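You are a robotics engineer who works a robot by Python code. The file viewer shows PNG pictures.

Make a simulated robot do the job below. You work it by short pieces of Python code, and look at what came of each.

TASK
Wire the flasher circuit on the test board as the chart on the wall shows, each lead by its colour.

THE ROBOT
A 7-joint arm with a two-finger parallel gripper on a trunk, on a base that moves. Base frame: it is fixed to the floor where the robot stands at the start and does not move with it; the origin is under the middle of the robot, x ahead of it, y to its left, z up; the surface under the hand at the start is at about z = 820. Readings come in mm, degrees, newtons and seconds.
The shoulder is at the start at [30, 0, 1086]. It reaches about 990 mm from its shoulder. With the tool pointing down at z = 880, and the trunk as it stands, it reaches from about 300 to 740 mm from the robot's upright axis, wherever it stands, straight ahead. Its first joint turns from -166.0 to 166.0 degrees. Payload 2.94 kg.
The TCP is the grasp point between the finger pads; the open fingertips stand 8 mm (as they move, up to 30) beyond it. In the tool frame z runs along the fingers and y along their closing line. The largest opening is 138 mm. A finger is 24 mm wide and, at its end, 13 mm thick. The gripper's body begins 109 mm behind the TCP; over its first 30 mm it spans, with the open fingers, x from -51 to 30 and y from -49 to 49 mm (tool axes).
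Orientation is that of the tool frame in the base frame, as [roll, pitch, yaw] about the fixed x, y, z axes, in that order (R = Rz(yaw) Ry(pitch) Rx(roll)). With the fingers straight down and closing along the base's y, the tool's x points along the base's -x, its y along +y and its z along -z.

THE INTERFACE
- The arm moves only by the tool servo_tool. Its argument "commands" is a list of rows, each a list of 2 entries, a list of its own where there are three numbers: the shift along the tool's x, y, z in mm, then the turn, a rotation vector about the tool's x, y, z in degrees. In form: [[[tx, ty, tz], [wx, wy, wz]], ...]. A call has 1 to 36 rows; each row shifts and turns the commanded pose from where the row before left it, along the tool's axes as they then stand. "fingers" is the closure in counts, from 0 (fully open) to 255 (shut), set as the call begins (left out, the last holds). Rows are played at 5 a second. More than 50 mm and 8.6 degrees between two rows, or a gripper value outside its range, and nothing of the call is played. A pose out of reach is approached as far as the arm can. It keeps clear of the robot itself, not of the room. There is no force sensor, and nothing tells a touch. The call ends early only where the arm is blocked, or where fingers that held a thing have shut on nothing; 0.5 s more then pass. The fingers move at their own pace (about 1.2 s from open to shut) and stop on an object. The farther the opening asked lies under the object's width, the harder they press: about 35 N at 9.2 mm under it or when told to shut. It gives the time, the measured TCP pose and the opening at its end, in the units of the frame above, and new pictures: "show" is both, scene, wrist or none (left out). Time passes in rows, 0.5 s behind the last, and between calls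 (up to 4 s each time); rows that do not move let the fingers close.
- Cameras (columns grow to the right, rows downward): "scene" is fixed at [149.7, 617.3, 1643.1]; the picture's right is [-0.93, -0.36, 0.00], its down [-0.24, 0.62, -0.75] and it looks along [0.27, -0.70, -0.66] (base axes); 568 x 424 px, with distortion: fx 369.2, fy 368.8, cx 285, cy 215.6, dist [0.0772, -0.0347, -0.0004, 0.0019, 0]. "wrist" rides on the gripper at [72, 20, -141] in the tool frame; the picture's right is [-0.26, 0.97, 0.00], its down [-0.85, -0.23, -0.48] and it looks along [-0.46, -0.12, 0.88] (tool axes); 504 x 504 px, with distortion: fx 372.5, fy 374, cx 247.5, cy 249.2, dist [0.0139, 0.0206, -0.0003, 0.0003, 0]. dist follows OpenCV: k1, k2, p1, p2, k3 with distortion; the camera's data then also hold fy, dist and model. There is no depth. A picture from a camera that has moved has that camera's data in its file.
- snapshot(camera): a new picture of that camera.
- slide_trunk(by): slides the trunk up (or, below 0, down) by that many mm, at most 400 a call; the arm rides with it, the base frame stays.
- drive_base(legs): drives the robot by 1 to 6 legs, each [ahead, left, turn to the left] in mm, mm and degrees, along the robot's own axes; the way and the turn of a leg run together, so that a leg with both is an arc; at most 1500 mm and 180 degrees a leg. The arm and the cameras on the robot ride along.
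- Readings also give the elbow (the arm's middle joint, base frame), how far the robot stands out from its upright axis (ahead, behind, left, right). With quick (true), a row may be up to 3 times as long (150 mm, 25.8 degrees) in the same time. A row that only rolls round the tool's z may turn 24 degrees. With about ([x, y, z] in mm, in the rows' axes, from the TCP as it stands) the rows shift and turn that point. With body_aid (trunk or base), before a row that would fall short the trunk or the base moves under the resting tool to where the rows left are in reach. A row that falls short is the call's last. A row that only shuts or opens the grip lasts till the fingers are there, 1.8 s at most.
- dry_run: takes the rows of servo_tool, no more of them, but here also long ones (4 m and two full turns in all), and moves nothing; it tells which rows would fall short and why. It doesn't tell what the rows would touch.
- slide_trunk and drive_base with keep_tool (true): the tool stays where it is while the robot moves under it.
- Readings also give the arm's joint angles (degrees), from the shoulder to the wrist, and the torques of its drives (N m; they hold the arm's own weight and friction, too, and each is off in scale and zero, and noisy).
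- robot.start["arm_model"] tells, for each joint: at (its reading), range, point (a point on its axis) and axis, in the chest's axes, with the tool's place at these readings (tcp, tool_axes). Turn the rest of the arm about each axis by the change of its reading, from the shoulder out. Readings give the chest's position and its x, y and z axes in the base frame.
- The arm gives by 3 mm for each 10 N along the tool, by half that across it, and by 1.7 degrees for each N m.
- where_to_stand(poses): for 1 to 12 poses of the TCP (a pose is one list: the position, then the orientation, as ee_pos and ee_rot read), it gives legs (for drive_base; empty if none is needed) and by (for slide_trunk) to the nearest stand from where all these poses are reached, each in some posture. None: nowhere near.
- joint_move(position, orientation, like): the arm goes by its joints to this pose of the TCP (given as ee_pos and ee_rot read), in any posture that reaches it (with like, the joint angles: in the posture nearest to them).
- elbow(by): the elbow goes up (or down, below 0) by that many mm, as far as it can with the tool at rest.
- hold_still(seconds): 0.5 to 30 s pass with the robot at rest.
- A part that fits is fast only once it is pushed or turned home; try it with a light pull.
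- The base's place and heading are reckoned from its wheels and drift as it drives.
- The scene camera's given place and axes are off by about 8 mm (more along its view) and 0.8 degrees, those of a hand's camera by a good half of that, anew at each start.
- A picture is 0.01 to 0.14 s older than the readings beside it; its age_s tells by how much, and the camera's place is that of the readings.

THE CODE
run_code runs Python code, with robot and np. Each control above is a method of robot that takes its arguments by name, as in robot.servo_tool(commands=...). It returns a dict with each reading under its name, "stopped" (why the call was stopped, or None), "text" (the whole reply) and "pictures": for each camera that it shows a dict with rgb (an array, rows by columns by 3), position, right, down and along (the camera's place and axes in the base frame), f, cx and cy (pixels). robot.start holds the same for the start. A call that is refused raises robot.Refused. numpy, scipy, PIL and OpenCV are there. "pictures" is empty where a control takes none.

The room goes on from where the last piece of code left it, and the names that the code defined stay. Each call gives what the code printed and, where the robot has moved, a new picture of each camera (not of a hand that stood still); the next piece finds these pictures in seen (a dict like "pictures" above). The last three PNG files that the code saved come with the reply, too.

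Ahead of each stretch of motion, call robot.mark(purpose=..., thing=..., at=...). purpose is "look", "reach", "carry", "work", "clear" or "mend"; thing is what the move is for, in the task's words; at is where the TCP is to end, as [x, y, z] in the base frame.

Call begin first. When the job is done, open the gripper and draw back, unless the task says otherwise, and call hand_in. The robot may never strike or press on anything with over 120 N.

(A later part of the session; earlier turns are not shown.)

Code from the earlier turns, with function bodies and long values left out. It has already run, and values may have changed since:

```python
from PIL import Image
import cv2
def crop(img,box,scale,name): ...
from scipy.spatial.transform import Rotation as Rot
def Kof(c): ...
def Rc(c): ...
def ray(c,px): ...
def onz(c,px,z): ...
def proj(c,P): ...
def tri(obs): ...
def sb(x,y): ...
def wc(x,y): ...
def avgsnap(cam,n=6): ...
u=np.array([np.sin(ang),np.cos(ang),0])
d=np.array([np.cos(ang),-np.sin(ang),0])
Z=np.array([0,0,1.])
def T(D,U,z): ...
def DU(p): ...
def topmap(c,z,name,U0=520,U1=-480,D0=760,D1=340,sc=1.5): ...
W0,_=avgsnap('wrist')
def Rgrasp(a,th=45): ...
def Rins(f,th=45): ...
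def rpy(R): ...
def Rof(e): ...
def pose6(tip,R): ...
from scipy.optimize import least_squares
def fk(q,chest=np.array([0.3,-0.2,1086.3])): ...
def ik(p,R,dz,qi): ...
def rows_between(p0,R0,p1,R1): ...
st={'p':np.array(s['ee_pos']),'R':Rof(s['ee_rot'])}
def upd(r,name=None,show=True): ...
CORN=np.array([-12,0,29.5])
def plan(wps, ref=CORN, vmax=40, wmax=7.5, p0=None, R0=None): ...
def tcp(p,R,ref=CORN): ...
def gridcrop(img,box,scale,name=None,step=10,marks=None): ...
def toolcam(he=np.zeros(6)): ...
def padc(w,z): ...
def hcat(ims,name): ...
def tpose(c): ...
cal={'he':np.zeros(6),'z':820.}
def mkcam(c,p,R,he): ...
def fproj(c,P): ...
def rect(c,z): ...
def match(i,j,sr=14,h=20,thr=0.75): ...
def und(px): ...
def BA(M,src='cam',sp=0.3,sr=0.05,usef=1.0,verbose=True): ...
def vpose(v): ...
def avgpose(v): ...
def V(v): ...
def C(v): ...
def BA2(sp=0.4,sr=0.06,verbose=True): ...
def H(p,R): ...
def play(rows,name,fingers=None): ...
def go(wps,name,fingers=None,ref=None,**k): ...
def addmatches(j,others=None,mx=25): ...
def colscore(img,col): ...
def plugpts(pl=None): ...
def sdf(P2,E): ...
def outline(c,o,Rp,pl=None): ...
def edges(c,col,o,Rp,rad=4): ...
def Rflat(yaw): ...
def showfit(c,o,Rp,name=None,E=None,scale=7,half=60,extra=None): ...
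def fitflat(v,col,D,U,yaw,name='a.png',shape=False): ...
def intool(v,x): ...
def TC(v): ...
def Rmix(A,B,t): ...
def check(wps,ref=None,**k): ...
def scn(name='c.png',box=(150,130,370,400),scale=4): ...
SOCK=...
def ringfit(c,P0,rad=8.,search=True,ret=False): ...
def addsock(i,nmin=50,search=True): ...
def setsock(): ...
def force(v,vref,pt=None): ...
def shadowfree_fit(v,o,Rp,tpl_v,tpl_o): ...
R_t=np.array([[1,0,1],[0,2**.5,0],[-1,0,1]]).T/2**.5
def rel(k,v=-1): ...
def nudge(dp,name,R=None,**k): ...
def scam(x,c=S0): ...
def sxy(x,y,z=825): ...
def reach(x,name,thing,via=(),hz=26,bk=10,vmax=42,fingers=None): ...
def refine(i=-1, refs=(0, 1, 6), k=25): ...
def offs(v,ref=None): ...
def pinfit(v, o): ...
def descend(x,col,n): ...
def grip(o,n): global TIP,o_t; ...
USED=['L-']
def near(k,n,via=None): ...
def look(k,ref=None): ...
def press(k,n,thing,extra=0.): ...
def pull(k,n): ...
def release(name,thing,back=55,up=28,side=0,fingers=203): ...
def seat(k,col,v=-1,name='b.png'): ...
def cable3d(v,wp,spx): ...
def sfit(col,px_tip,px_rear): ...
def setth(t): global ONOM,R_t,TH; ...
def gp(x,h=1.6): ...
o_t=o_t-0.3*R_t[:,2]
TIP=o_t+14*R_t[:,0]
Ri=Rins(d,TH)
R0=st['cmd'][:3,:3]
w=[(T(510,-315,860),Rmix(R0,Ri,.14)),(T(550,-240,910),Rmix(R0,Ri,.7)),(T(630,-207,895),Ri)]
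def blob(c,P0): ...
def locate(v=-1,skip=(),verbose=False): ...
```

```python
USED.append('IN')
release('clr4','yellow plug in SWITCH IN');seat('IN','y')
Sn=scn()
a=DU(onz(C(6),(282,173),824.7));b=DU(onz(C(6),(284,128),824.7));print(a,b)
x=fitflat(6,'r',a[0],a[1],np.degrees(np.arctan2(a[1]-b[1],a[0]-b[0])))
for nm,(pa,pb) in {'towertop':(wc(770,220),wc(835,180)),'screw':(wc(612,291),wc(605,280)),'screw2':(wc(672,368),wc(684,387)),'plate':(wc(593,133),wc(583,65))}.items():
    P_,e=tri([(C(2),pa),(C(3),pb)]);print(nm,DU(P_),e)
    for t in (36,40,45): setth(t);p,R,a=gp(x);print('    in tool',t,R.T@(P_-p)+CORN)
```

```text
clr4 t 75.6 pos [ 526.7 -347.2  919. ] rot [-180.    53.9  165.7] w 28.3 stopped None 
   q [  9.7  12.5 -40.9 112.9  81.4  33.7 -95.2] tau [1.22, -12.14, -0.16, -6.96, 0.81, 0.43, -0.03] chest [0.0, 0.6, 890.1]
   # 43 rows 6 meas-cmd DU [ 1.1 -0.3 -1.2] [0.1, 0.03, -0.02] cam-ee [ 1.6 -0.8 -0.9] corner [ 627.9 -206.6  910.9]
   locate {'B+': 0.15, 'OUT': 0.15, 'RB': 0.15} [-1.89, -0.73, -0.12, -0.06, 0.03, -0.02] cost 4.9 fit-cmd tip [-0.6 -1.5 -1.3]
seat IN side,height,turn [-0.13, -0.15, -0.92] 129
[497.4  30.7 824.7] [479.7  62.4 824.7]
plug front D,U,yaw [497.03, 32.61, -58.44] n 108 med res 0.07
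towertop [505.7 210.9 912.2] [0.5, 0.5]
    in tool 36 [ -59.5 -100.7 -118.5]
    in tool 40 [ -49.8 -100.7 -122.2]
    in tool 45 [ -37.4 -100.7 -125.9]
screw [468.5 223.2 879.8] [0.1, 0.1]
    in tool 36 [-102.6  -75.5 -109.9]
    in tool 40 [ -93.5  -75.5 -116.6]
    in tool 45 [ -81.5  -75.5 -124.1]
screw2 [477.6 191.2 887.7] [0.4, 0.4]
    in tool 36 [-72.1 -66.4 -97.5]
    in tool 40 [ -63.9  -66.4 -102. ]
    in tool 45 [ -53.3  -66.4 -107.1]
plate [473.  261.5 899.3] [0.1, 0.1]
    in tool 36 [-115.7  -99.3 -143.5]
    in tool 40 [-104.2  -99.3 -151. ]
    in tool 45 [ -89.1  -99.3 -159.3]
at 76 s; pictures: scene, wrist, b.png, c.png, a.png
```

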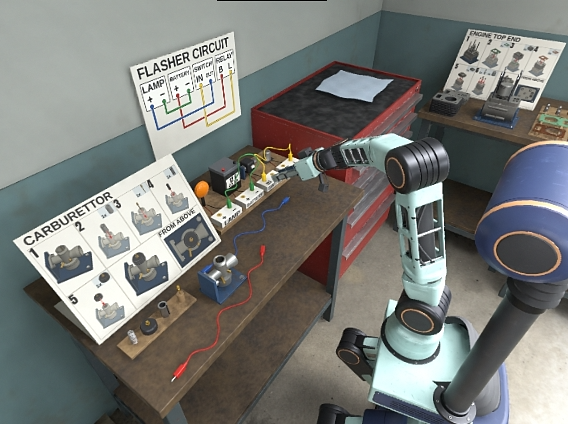

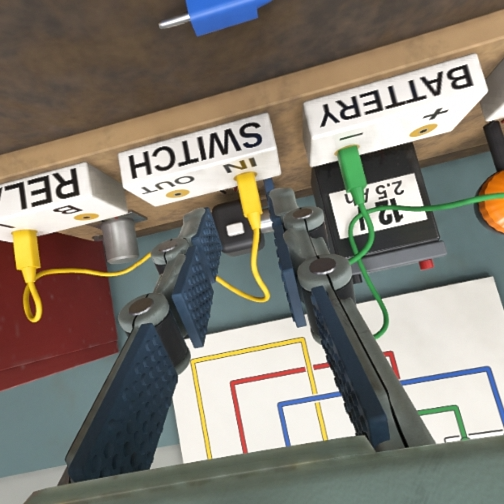

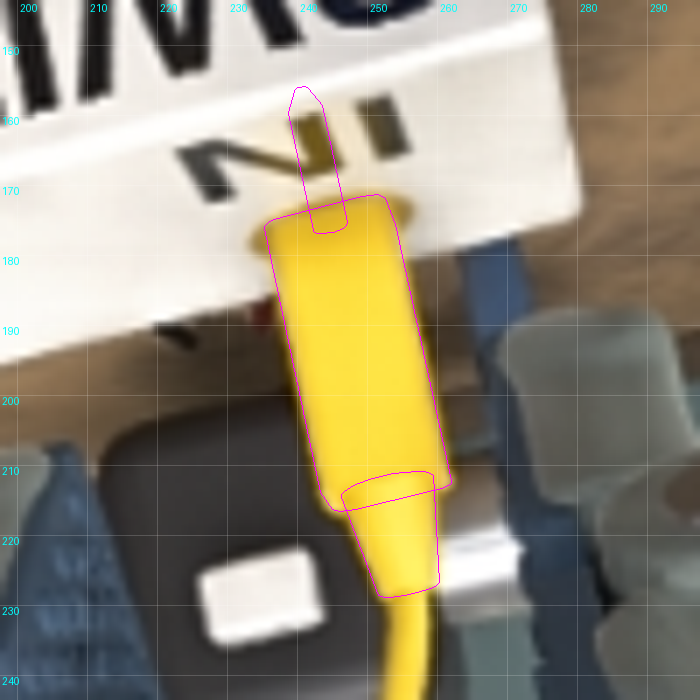

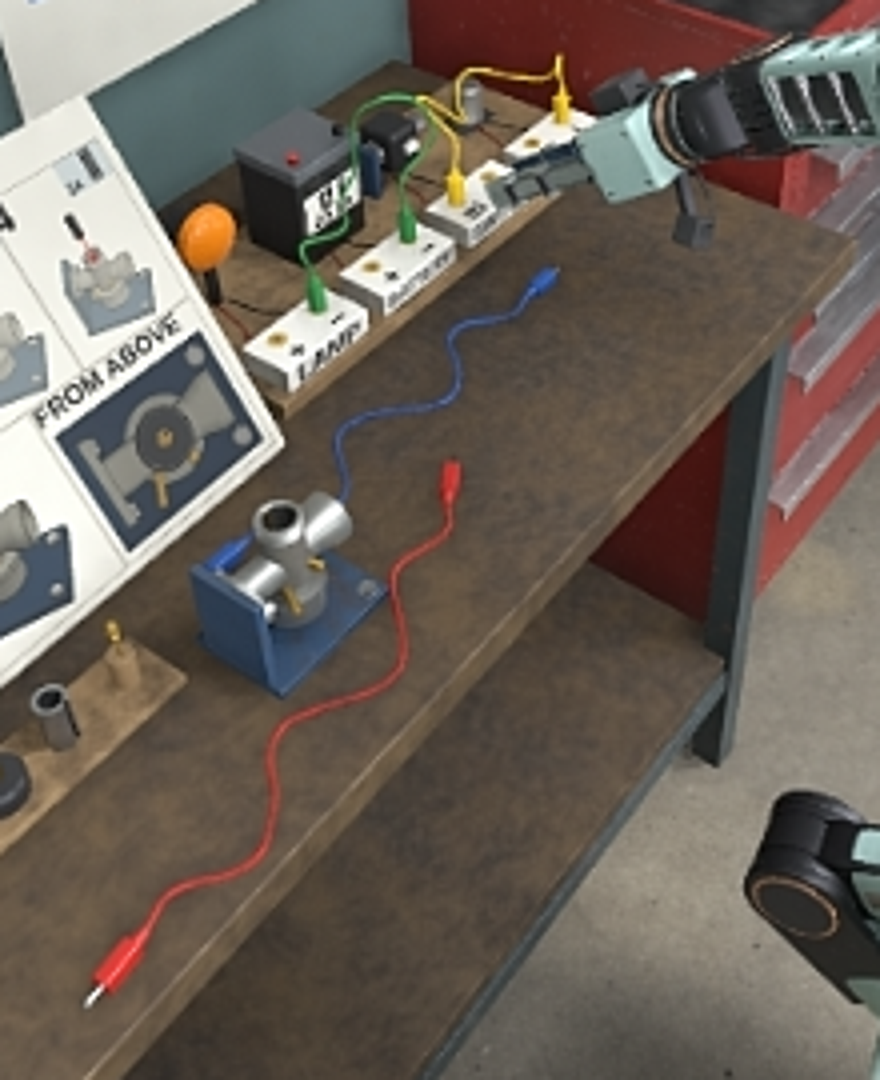

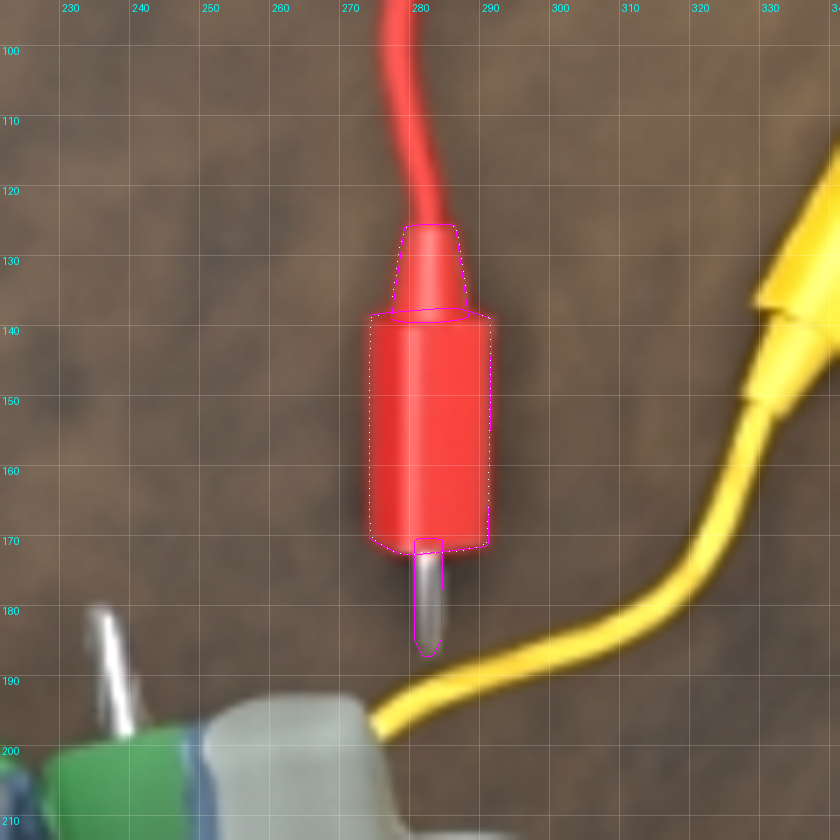

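```python
OB=[('tower',T(506,211,z),21) for z in (880,895,900)]+[('screw',T(468.5,223,880),3),('screw2',T(478,192,885),4),('inlet',T(506,170,878),22),('inlet',T(506,185,878),18)]+[('plate',T(D_,261,z),4) for D_ in (468,490,510,530,545) for z in (850,875,900)]
OB+=[('green',T(*q),3) for q in [(677,-137,919),(673,-153,934),(676,-173,939),(685,-185,956),(692,-177,973),(700,-161,983),(685,-62,910),(688,-32,915),(680,-18,910),(701,-92,905)]]
BOX=[((-12,-28,-10),(12,28,29.5)),((-13,-42,-109),(13,42,-10)),((-51,-49,-139),(30,49,-109)),((-75,-70,-200),(35,50,-139)),((-50,-55,-330),(50,55,-200)),((30,0,-175),(95,42,-128))]
def clearance(wps,ref=None,**k):
    rows=plan(wps,CORN if ref is None else ref,p0=st['cmd'][:3,3],R0=st['cmd'][:3,:3],**k);h=st['cmd'].copy();best={}
    for t,w in rows:
        h=h@H(t,Rot.from_rotvec(w,degrees=True).as_matrix())
        for nm,P_,r_ in OB:
            q=h[:3,:3].T@(P_-h[:3,3]);ds=[np.linalg.norm(np.maximum(0,np.maximum(np.array(lo)-q,q-np.array(hi))))-r_ for lo,hi in BOX]
            if min(ds)<best.get(nm,(999,))[0]: best[nm]=(round(float(min(ds))),int(np.argmin(ds)))
    print('clearance',best);return min(b[0] for b in best.values())
def reach(x,name,thing,via=(),hz=26,bk=10,vmax=42,fingers=None,mc=8):
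    p,R,a=gp(x)
    R0=st['cmd'][:3,:3];w=[(q,Rmix(R0,R,t)) for q,t in via]+[(p+hz*Z-bk*a,R)]
    assert clearance(w+[(p,R)],vmax=15)>=mc
    assert check(w+[(p,R)],vmax=vmax);robot.mark(purpose='reach',thing=thing,at=tcp(p,R));go(w,name,vmax=vmax,fingers=fingers)
setth(40)
reach(x,'pre5','red lead',via=[(T(545,-70,900),.6)],bk=0,hz=24)
refine();x=fitflat(-1,'r',*x);Sn=scn()
```

```text
clearance {'tower': (20, 3), 'screw': (26, 3), 'screw2': (21, 2), 'inlet': (25, 2), 'plate': (35, 3), 'green': (56, 0)}
21 every row is in reach
pre5 t 80.0 pos [479.4 -61.6 873.6] rot [179.8 -40.3 -72.2] w 28.3 stopped None 
   q [-38.4  11.1 -26.1 112.3 -41.3  61.2 -73.2] tau [1.45, -12.4, 0.22, -5.85, -0.95, 0.49, -0.13] chest [0.3, -0.1, 889.9]
   # 44 rows 20 meas-cmd DU [-0.5 -0.5 -0.9] [-0.35, -0.04, 0.34] cam-ee [ 1.2 -1.1  0.2] corner [485.7  49.9 843.5]
   refine n 187 [0.11, 1.09, -0.78, 0.02, 0.02, 0.03] rms 0.18 fit-cmd corner [-0.5  0.5 -1.6] corner [485.5  51.  842.7]
plug front D,U,yaw [496.97, 32.58, -58.64] n 153 med res 0.14
at 80 s; pictures: scene, wrist, a.png, c.png
```

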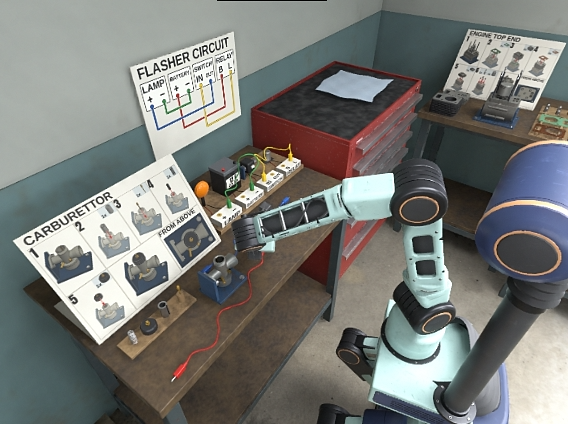

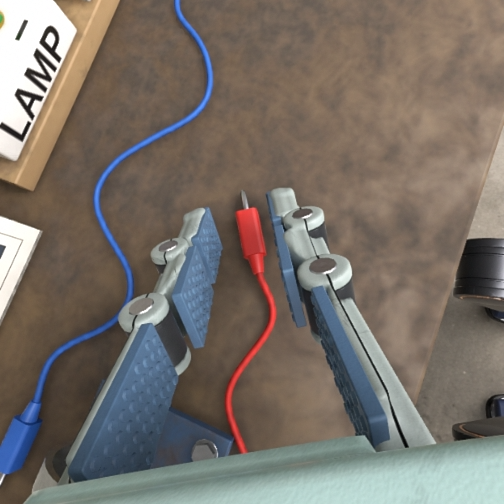

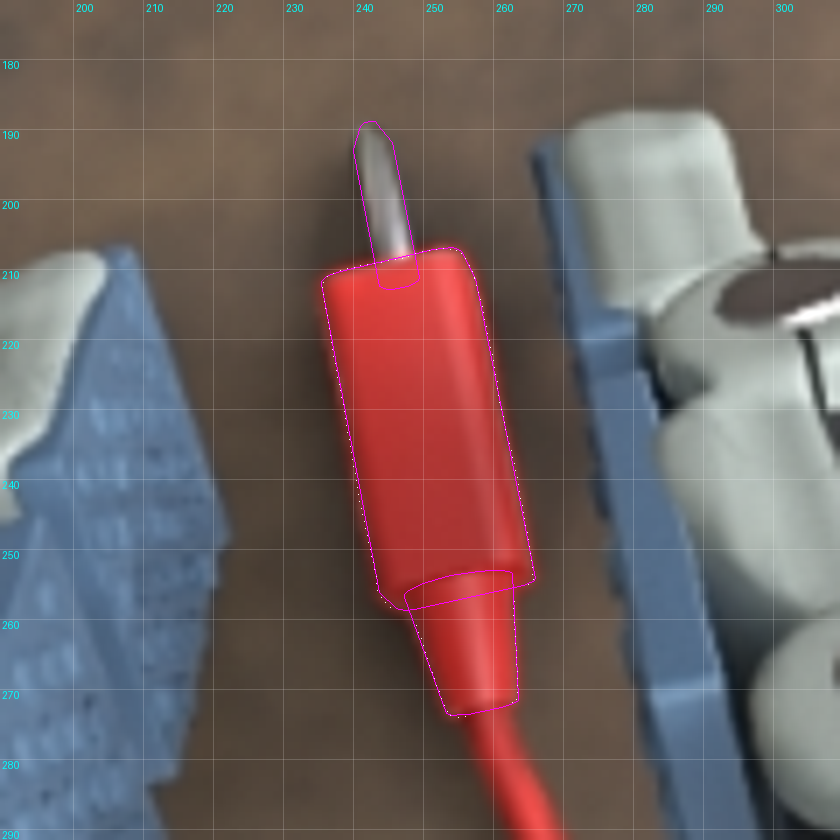

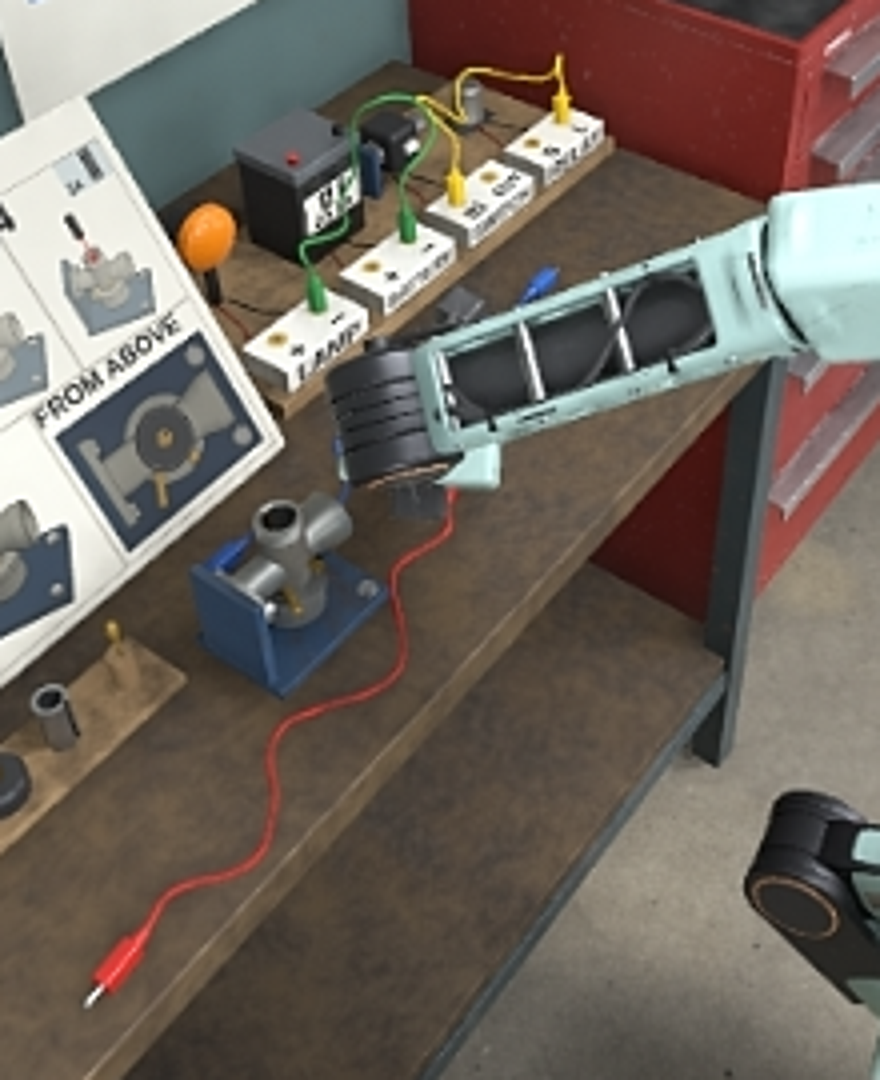

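```python
x,o,Rt=descend(x,'r',5)
if abs(o[1])<2.5 and np.linalg.norm((o-ONOM)[[0,2]])<2: grip(o,5)
```

```text
refine n 187 [0.11, 1.09, -0.78, 0.02, 0.02, 0.03] rms 0.18 fit-cmd corner [-0.5  0.5 -1.6] corner [485.5  51.  842.7]
plug front D,U,yaw [496.97, 32.58, -58.64] n 153 med res 0.14
at5 t 80.8 pos [480.  -63.2 850.5] rot [179.8 -40.2 -72.3] w 28.3 stopped None 
   q [-37.9  13.  -26.  114.2 -41.7  58.  -71. ] tau [0.62, -12.3, 0.05, -5.05, -0.84, 0.53, -0.06] chest [0.3, 0.1, 890.0]
   # 45 rows 3 meas-cmd DU [-0.1 -0.9 -1.4] [-0.24, -0.05, 0.48] cam-ee [ 1.   0.3 -0.2] corner [486.4  49.2 820.1]
   refine n 161 [0.06, 0.74, -0.54, 0.03, 0.02, -0.03] rms 0.19 fit-cmd corner [-0.2 -0.2 -1.9] corner [486.3  49.9 819.6]
plug front D,U,yaw [497.04, 32.58, -58.54] n 173 med res 0.14
in tool [ 6.9  0.  38.8] [0.764, 0.006, 0.646]
grip5 t 81.6 pos [479.8 -63.2 850.6] rot [-180.   -40.3  -72.9] w 12.0 stopped None 
   q [-37.8  13.2 -26.  113.9 -41.5  58.3 -70.8] tau [0.91, -11.93, 0.08, -5.72, -0.92, 0.54, -0.06] chest [0.3, 0.0, 889.9]
   # 46 rows 1 meas-cmd DU [-0.4 -1.  -1.2] [-0.26, -0.15, -0.0] cam-ee [ 1.   0.3 -0.1] corner [486.2  49.1 820.3]
at 82 s; pictures: scene, wrist, b.png, a.png
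```

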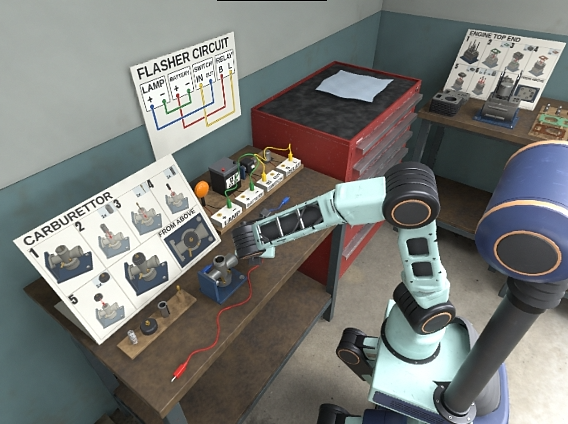

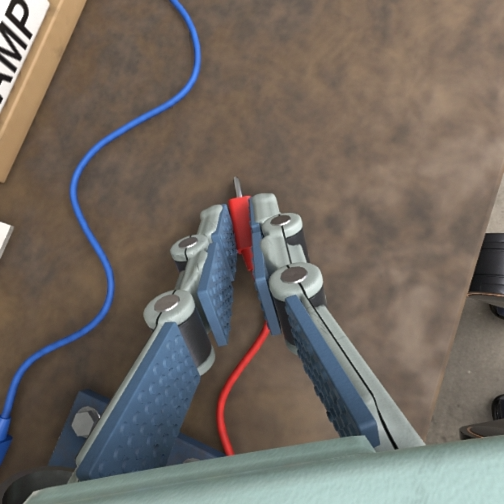

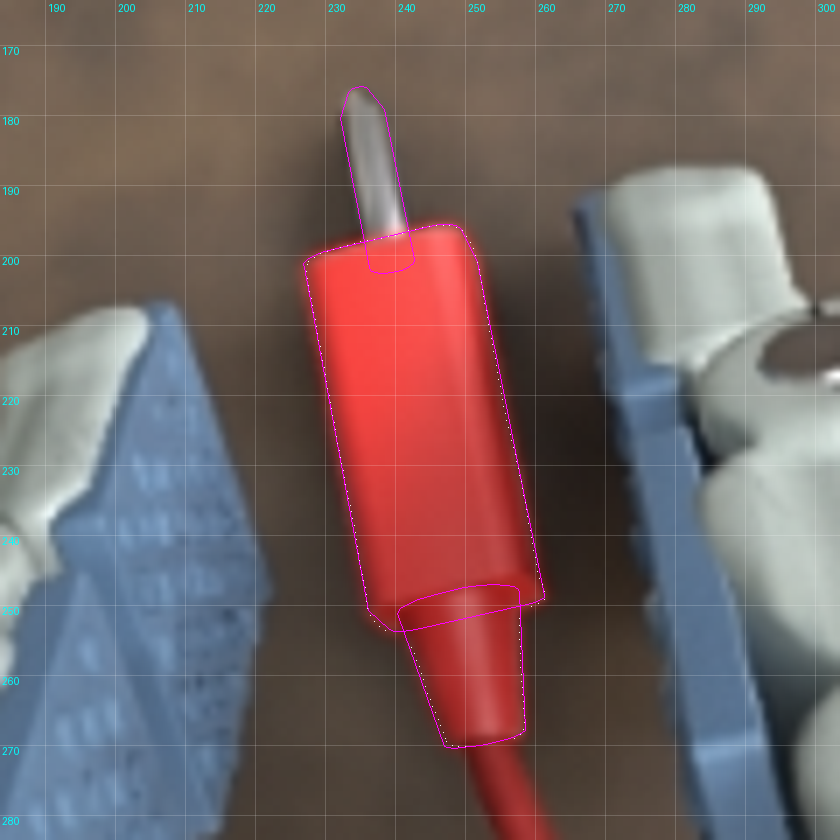

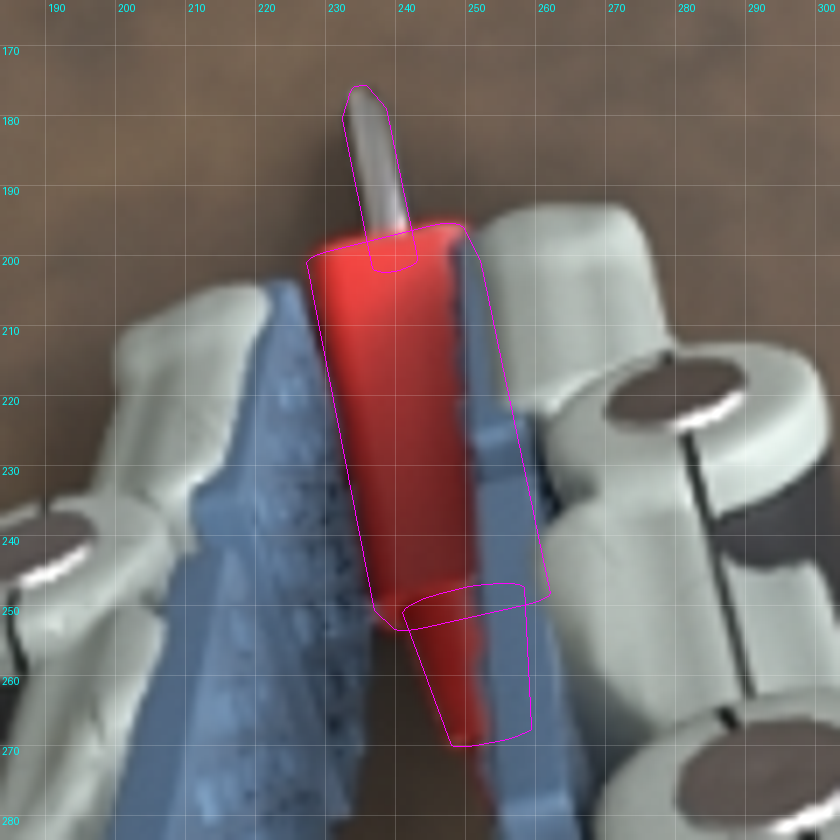

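```python
o_t[1]=0.35;TIP=o_t+14*R_t[:,0]
Ri=Rins(d,TH)
robot.mark(purpose='carry',thing='red lead to RELAY B',at=tcp(SOCK['RB']+2*Z,Ri,TIP))
R0=st['cmd'][:3,:3]
w=[(T(490,0,852),Rmix(R0,Ri,.02)),(T(445,-130,872),Rmix(R0,Ri,.2)),(T(470,-315,885),Rmix(R0,Ri,.6))]
if clearance(w,ref=TIP,vmax=28)>10 and check(w,ref=TIP,vmax=28): go(w,'carry5',ref=TIP,vmax=28)
Sn=scn()
```

```text
clearance {'tower': (29, 3), 'screw': (41, 3), 'screw2': (36, 2), 'inlet': (35, 2), 'plate': (49, 3), 'green': (183, 0)}
15 every row is in reach
carry5 t 85.1 pos [ 369.3 -402.1  928.4] rot [-152.9   14.9 -140.5] w 11.4 stopped None 
   q [-53.7 -17.7 -99.6 104.4  -5.9  44.5 -83.5] tau [0.87, 8.67, 2.9, -6.57, 0.2, -0.8, -0.03] chest [0.3, 0.0, 889.8]
   # 47 rows 15 meas-cmd DU [ 1.5 -1.7 -2.3] [-0.19, -0.13, 0.01] cam-ee [ 1.  -1.9  0.3] corner [ 479.6 -292.4  906.3]
at 85 s; pictures: scene, wrist, c.png
```

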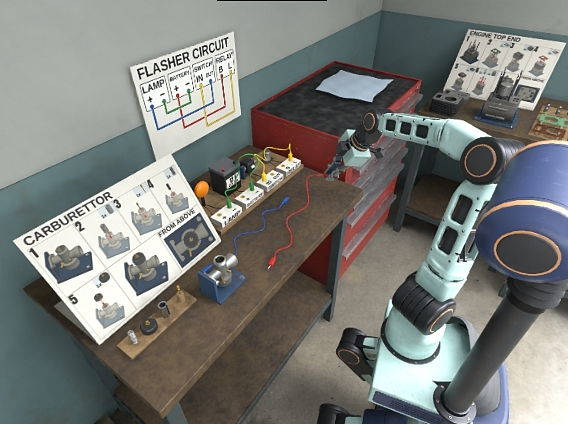

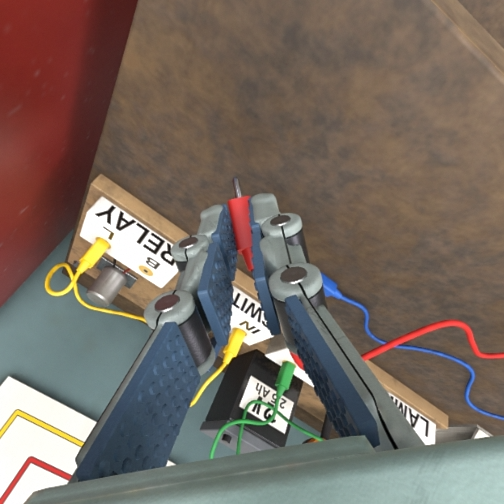

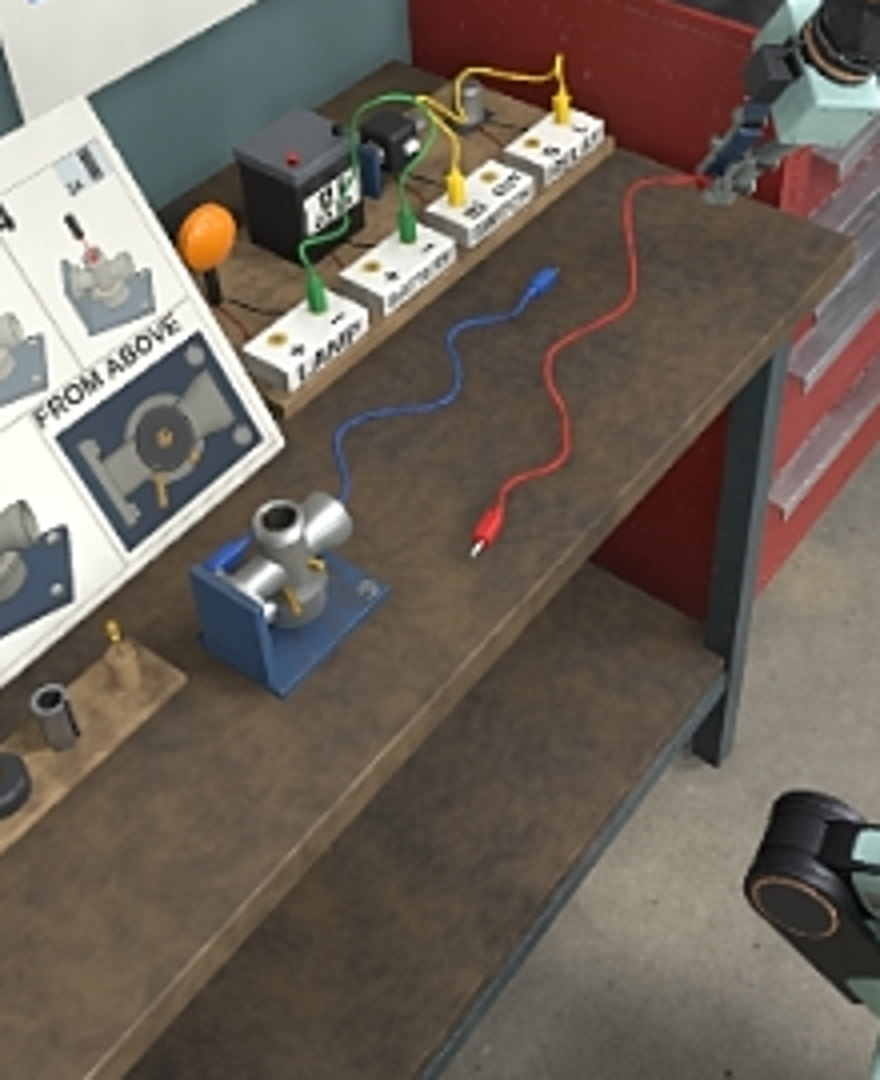

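```python
OB+=[('chest',T(D_,-460,z),0) for D_ in range(480,800,20) for z in (890,930,970)]
w=[(T(570,-322,897),Rmix(R0,Ri,.92)),(T(640,-322,888),Ri)]
if clearance(w,ref=TIP,vmax=28)>10 and check(w,ref=TIP,vmax=28): go(w,'carry5b',ref=TIP,vmax=28);locate(skip=USED)
Sn=scn();print(st['r']['elbow'])
```

```text
clearance {'tower': (430, 3), 'screw': (460, 3), 'screw2': (430, 3), 'inlet': (401, 3), 'plate': (487, 3), 'green': (115, 1), 'chest': (72, 3)}
10 every row is in reach
carry5b t 87.6 pos [ 517.2 -464.7  930.4] rot [-179.7   50.4  166.1] w 11.4 stopped None 
   q [ -83.8  -32.8 -122.    91.3    4.5   27.4  -43. ] tau [1.18, 17.77, 4.38, -6.23, 0.61, -0.99, -0.1] chest [-0.8, -0.2, 890.1]
   # 48 rows 10 meas-cmd DU [ 1.2 -0.9 -1.6] [-0.23, -0.36, 0.21] cam-ee [-0.3 -1.3  0.3] corner [ 646.3 -323.1  921. ]
   locate {'OUT': 0.15, 'RB': 0.15} [-1.25, -0.06, -0.05, -0.02, 0.02, 0.01] cost 2.5 fit-cmd tip [ 0.3 -1.3 -1.5]
[34.7, -212.4, 1182.9]
at 88 s; pictures: scene, wrist, c.png
```

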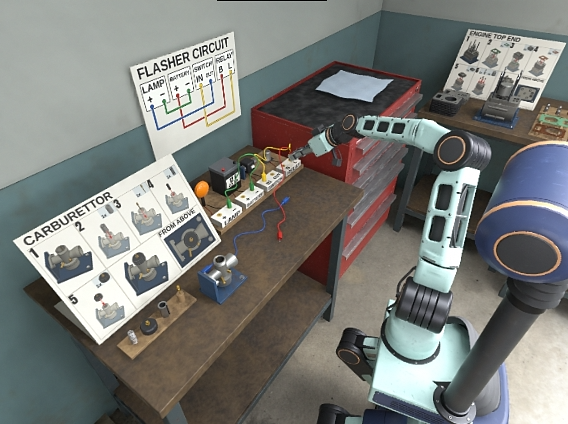

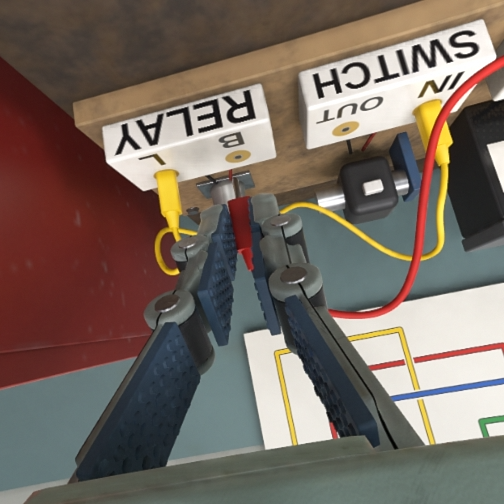

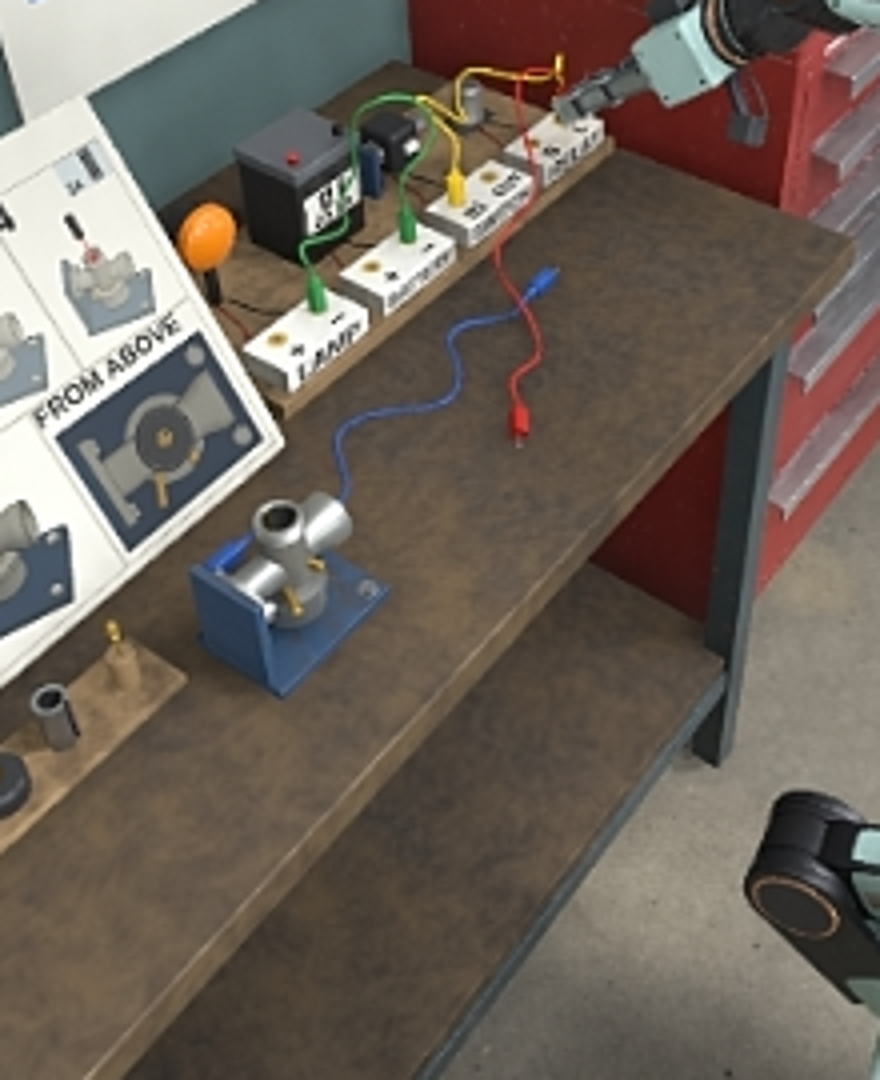

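```python
assert check([(SOCK['RB']+2*Z,Ri),(SOCK['RB']-30*Z,Ri)],ref=TIP,vmax=15)
near('RB',5);Image.open('a.png').save('b.png')
if np.linalg.norm(rel('RB')[:2])<1.5: press('RB',5,'red plug into RELAY B',extra=0.5)
```

```text
6 every row is in reach
near5 t 89.3 pos [ 551.2 -475.1  906.9] rot [-179.8   50.4  166.3] w 11.4 stopped None 
   q [ -91.7  -37.2 -127.    87.1    0.8   25.3  -40.1] tau [0.92, 20.76, 4.53, -6.61, 0.41, -1.0, -0.12] chest [-0.6, -0.3, 890.1]
   # 49 rows 4 meas-cmd DU [ 1.6 -1.9 -0.6] [-0.19, -0.35, 0.39] cam-ee [-0.3 -0.1 -0.8] corner [ 681.7 -324.1  896.9]
   locate {'OUT': 0.15, 'RB': 0.15} [-1.22, 0.13, -0.88, -0.02, 0.02, 0.02] cost 3.0 fit-cmd tip [ 0.7 -2.  -1.3]
   rel [-0.4  0.7 -2.7] 
in5a t 90.5 pos [ 550.1 -472.6  900.2] rot [-179.5   50.6  166.6] w 11.4 stopped None 
   q [ -91.5  -37.5 -126.9   88.1    0.5   24.1  -40.3] tau [1.36, 18.58, 4.16, -5.35, 0.4, -0.47, -0.1] chest [-0.9, -0.1, 890.2]
   # 50 rows 3 meas-cmd DU [ 0.7 -0.9  1.1] [-0.4, -0.5, 0.37] cam-ee [ 0.5 -1.3 -1.4] corner [ 680.6 -322.5  890.1]
   locate {'OUT': 0.15} [-0.29, -0.31, -0.91, -0.01, 0.01, 0.0] cost 1.3 fit-cmd tip [ 0.9 -1.4  0.4]
   rel [-0.4 -0.6  4.2] ('F', array([-0.1, -0.5,  2.4]))
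in5b t 91.8 pos [ 550.2 -471.8  888.9] rot [-179.2   51.9  166.6] w 11.4 stopped None 
   q [ -90.5  -38.9 -125.9   90.     0.1   20.8  -41.2] tau [0.7, 7.87, 0.28, 0.63, -0.7, 2.46, -0.13] chest [-2.8, 0.9, 889.7]
   # 51 rows 5 meas-cmd DU [ 0.4  0.1 12.8] [-0.88, -1.69, 0.17] cam-ee [ 0.3 -0.9 -1.4] corner [ 680.6 -321.6  879.4]
   locate {'OUT': 0.15} [-0.13, -1.24, -0.42, -0.01, 0.0, -0.01] cost 2.1 fit-cmd tip [ 2.  -1.4 13.2]
   rel [-1.5 -0.5 14.4] ('F', array([-1.4, -0.5, 19.3]))
pull5 t 92.8 pos [ 551.7 -473.7  889.8] rot [-179.8   50.   166.2] w 11.4 stopped None 
   q [ -91.9  -38.1 -127.3   88.3   -0.4   23.7  -39.6] tau [0.75, 23.8, 5.31, -7.46, 0.59, -1.36, -0.03] chest [-0.4, -0.9, 889.2]
   # 52 rows 4 meas-cmd DU [ 2.4 -1.  -3.6] [-0.08, 0.08, 0.24] cam-ee [ 0.5 -0.1 -0.6] corner [ 682.2 -322.6  879.7]
   locate {'OUT': 0.15} [-0.27, -0.3, -0.98, -0.01, 0.01, 0.0] cost 1.4 fit-cmd tip [ 2.1 -1.3 -4.6]
   rel [-1.6 -0.6 14.6] ('F', array([ 1.5, -0.5, -3.9]))
HOLDS
at 93 s; pictures: scene, wrist, b.png, a.png
```

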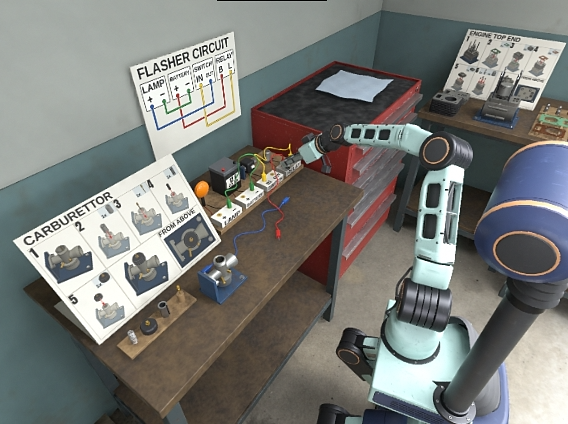

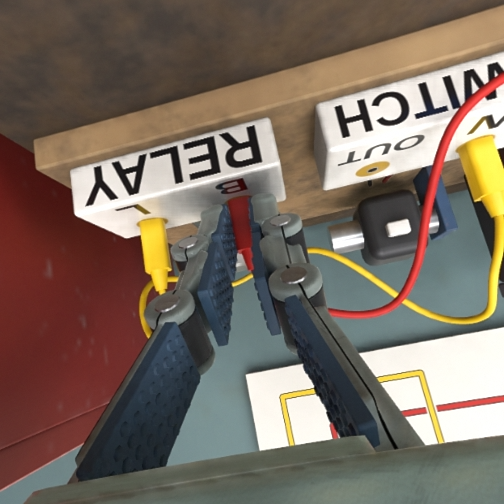

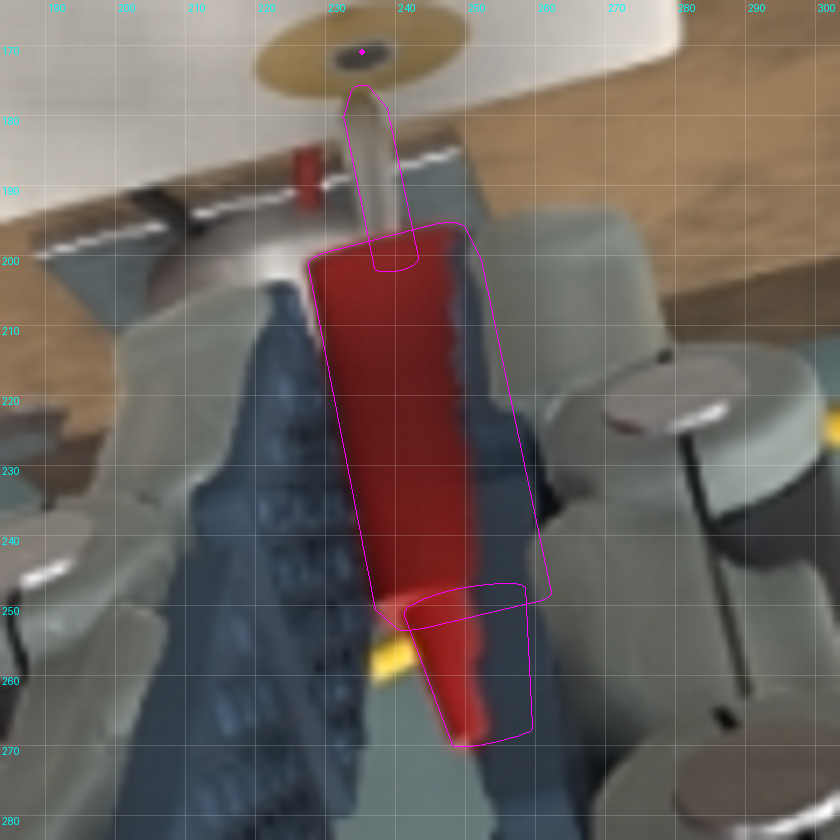

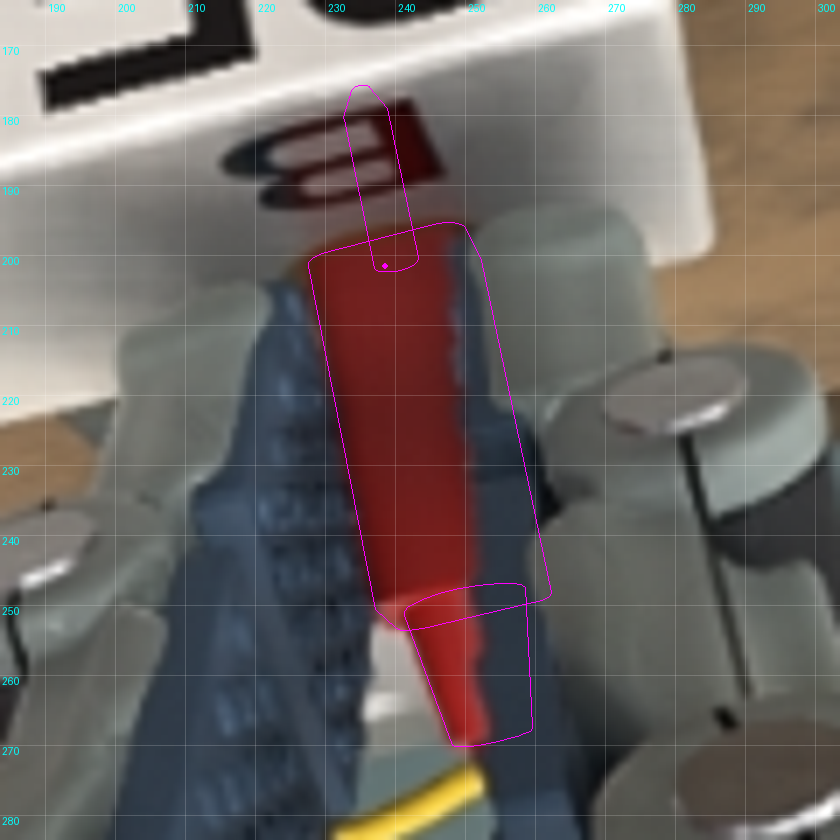

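```python
USED.append('RB')
release('clr5','red plug in RELAY B',back=80,up=22);seat('RB','r')
Sn=scn(box=(210,125,330,260),scale=7)
```

```text
clr5 t 94.9 pos [ 472.7 -452.9  915.5] rot [-179.7   50.   166.2] w 28.5 stopped None 
   q [ -73.1  -31.5 -115.3   99.8    6.8   25.   -47.8] tau [0.86, 15.52, 4.03, -6.1, 0.42, -0.73, -0.03] chest [1.1, 0.5, 889.1]
   # 53 rows 7 meas-cmd DU [ 1.  -1.  -0.5] [-0.06, 0.08, 0.23] cam-ee [ 0.8 -1.6 -1.7] corner [ 600.8 -322.7  904.8]
   locate {'OUT': 0.15} [-0.24, -0.68, -0.65, -0.01, 0.02, -0.01] cost 1.3 fit-cmd tip [ 0.9 -1.7 -1.2]
seat RB side,height,turn [0.26, -0.07, -3.75] 118
at 95 s; pictures: scene, wrist, b.png, c.png
```

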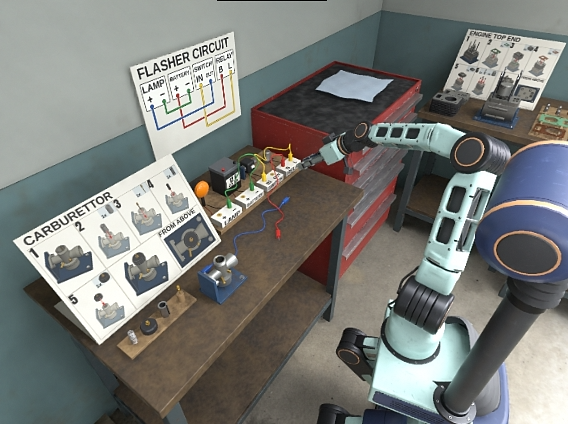

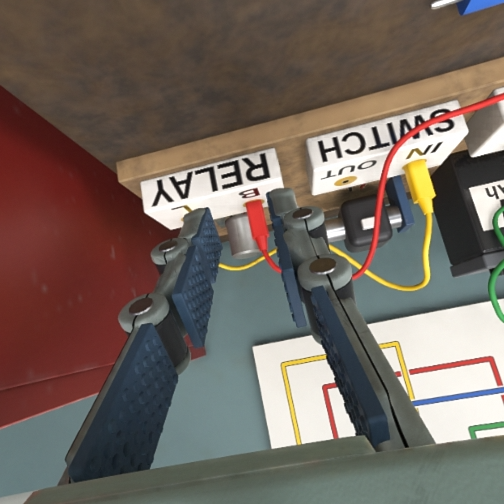

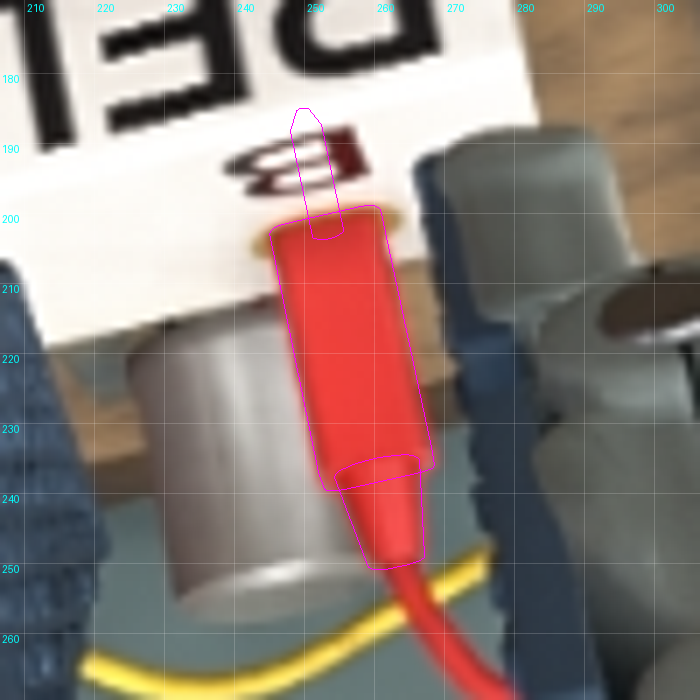

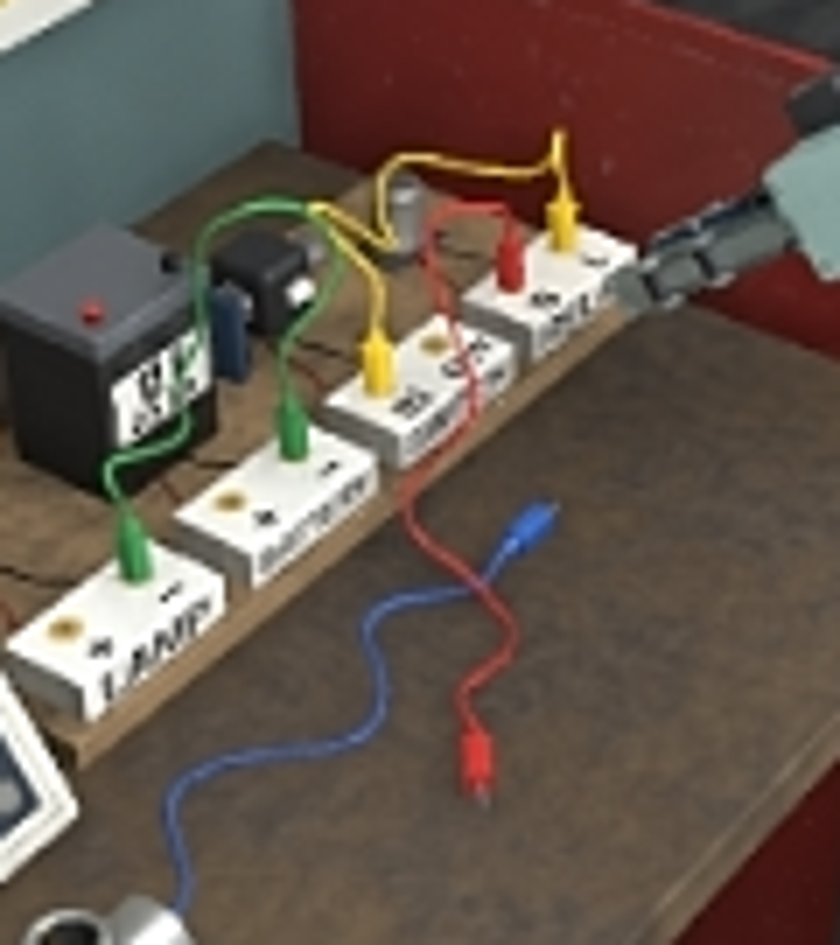

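```python
x=sfit('r',(278.4,239.8),(277.1,227.1))
s7=lambda a,b:(210+(a+.5)/7-.5,125+(b+.5)/7-.5)
cable3d(-1,[(355,277),(372,255),(381,200),(390,150),(430,122),(500,99)],[s7(*a) for a in [(503,210),(465,207),(440,215),(430,240),(440,290),(460,340),(474,390),(470,425),(440,455),(408,490),(408,530),(440,558),(480,585),(510,620)]])
for t in (45,40):
    setth(t);p,R,a=gp(x);R0=st['cmd'][:3,:3];w=[(T(520,-200,915),Rmix(R0,R,.4)),(p+26*Z-10*a,R),(p,R)];clearance(w,vmax=15);check(w,vmax=42)
```

```text
scene estimate [487.1 -30.9 129.9] len 58.4
(355, 277) [([681.0, -265.0, 927.0], np.float64(0.0))]
(372, 255) [([674.0, -251.0, 916.0], np.float64(0.3))]
(381, 200) [([653.0, -241.0, 885.0], np.float64(0.4))]
(390, 150) [([636.0, -232.0, 861.0], np.float64(0.3))]
(430, 122) [([623.0, -211.0, 856.0], np.float64(0.0))]
(500, 99) [([620.0, -176.0, 854.0], np.float64(0.1))]
clearance {'tower': (209, 0), 'screw': (242, 0), 'screw2': (211, 0), 'inlet': (167, 0), 'plate': (272, 0), 'green': (2, 3), 'chest': (85, 3)}
16 every row is in reach
clearance {'tower': (209, 0), 'screw': (243, 0), 'screw2': (211, 0), 'inlet': (168, 0), 'plate': (272, 0), 'green': (15, 3), 'chest': (85, 3)}
15 every row is in reach
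at 95 s; pictures: scene, wrist, a.png
```

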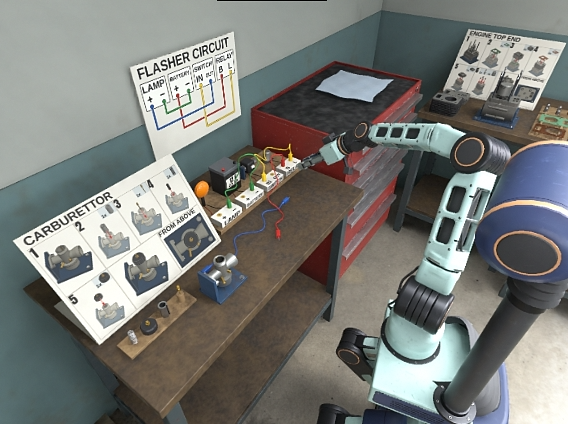

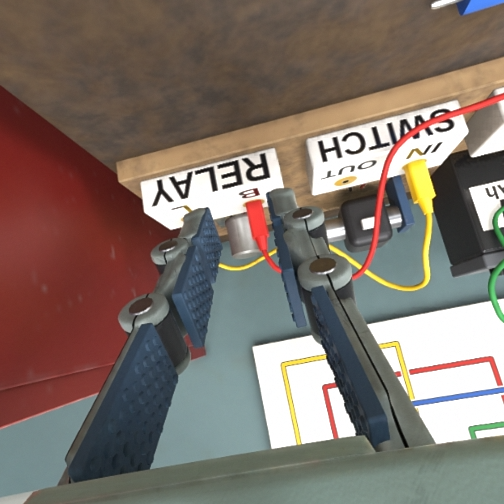

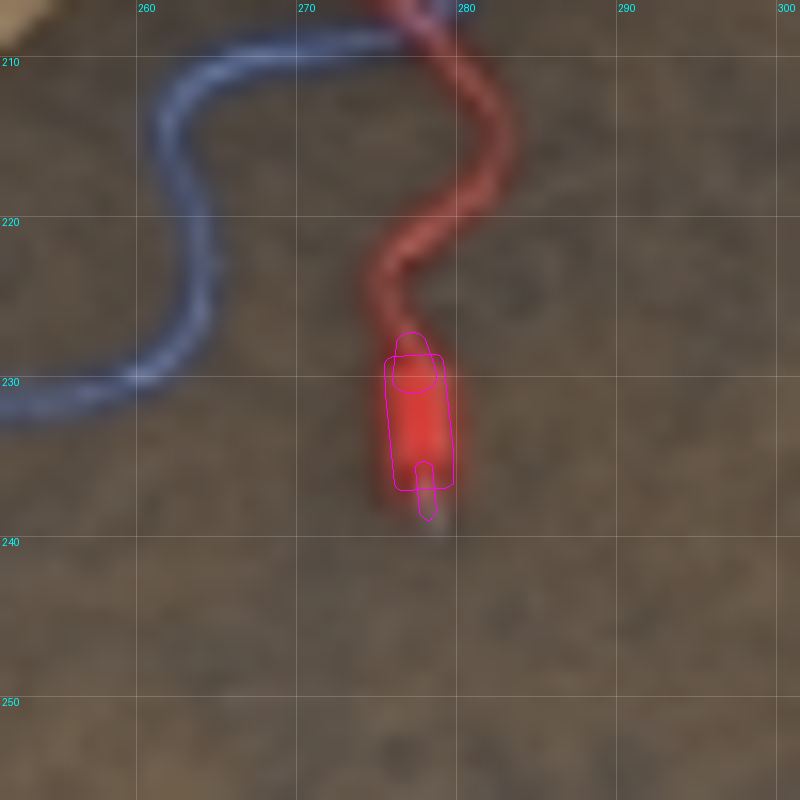

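```python
setth(40);x=np.array([485.5,-29,129])
reach(x,'pre6','red lead, second plug',via=[(T(520,-200,912),.4)],bk=4,hz=24)
refine();x=fitflat(-1,'r',*x);Sn=scn();print(st['r']['elbow'])
```

```text
clearance {'tower': (207, 0), 'screw': (240, 0), 'screw2': (208, 0), 'inlet': (165, 0), 'plate': (271, 0), 'green': (18, 3), 'chest': (85, 3)}
15 every row is in reach
pre6 t 98.4 pos [ 476.5 -181.1  872.1] rot [179.9 -39.9 114.9] w 28.5 stopped None 
   q [-122.9  -52.5 -127.5   59.5   -7.4  108.3   55.1] tau [0.9, 25.25, 4.46, -4.46, 1.16, 0.84, -0.04] chest [1.3, -0.4, 889.9]
   # 54 rows 15 meas-cmd DU [ 0.2 -2.  -2.3] [-0.16, -0.11, 0.05] cam-ee [ 2.  -1.   0.4] corner [501.5 -50.5 842. ]
   refine n 126 [0.45, 0.14, 0.34, -0.01, -0.03, 0.02] rms 0.21 fit-cmd corner [ 0.7 -1.8 -2. ] corner [501.9 -50.2 842.3]
plug front D,U,yaw [483.77, -29.89, 130.47] n 152 med res 0.19
[214.0, -235.4, 1095.0]
at 98 s; pictures: scene, wrist, a.png, c.png
```

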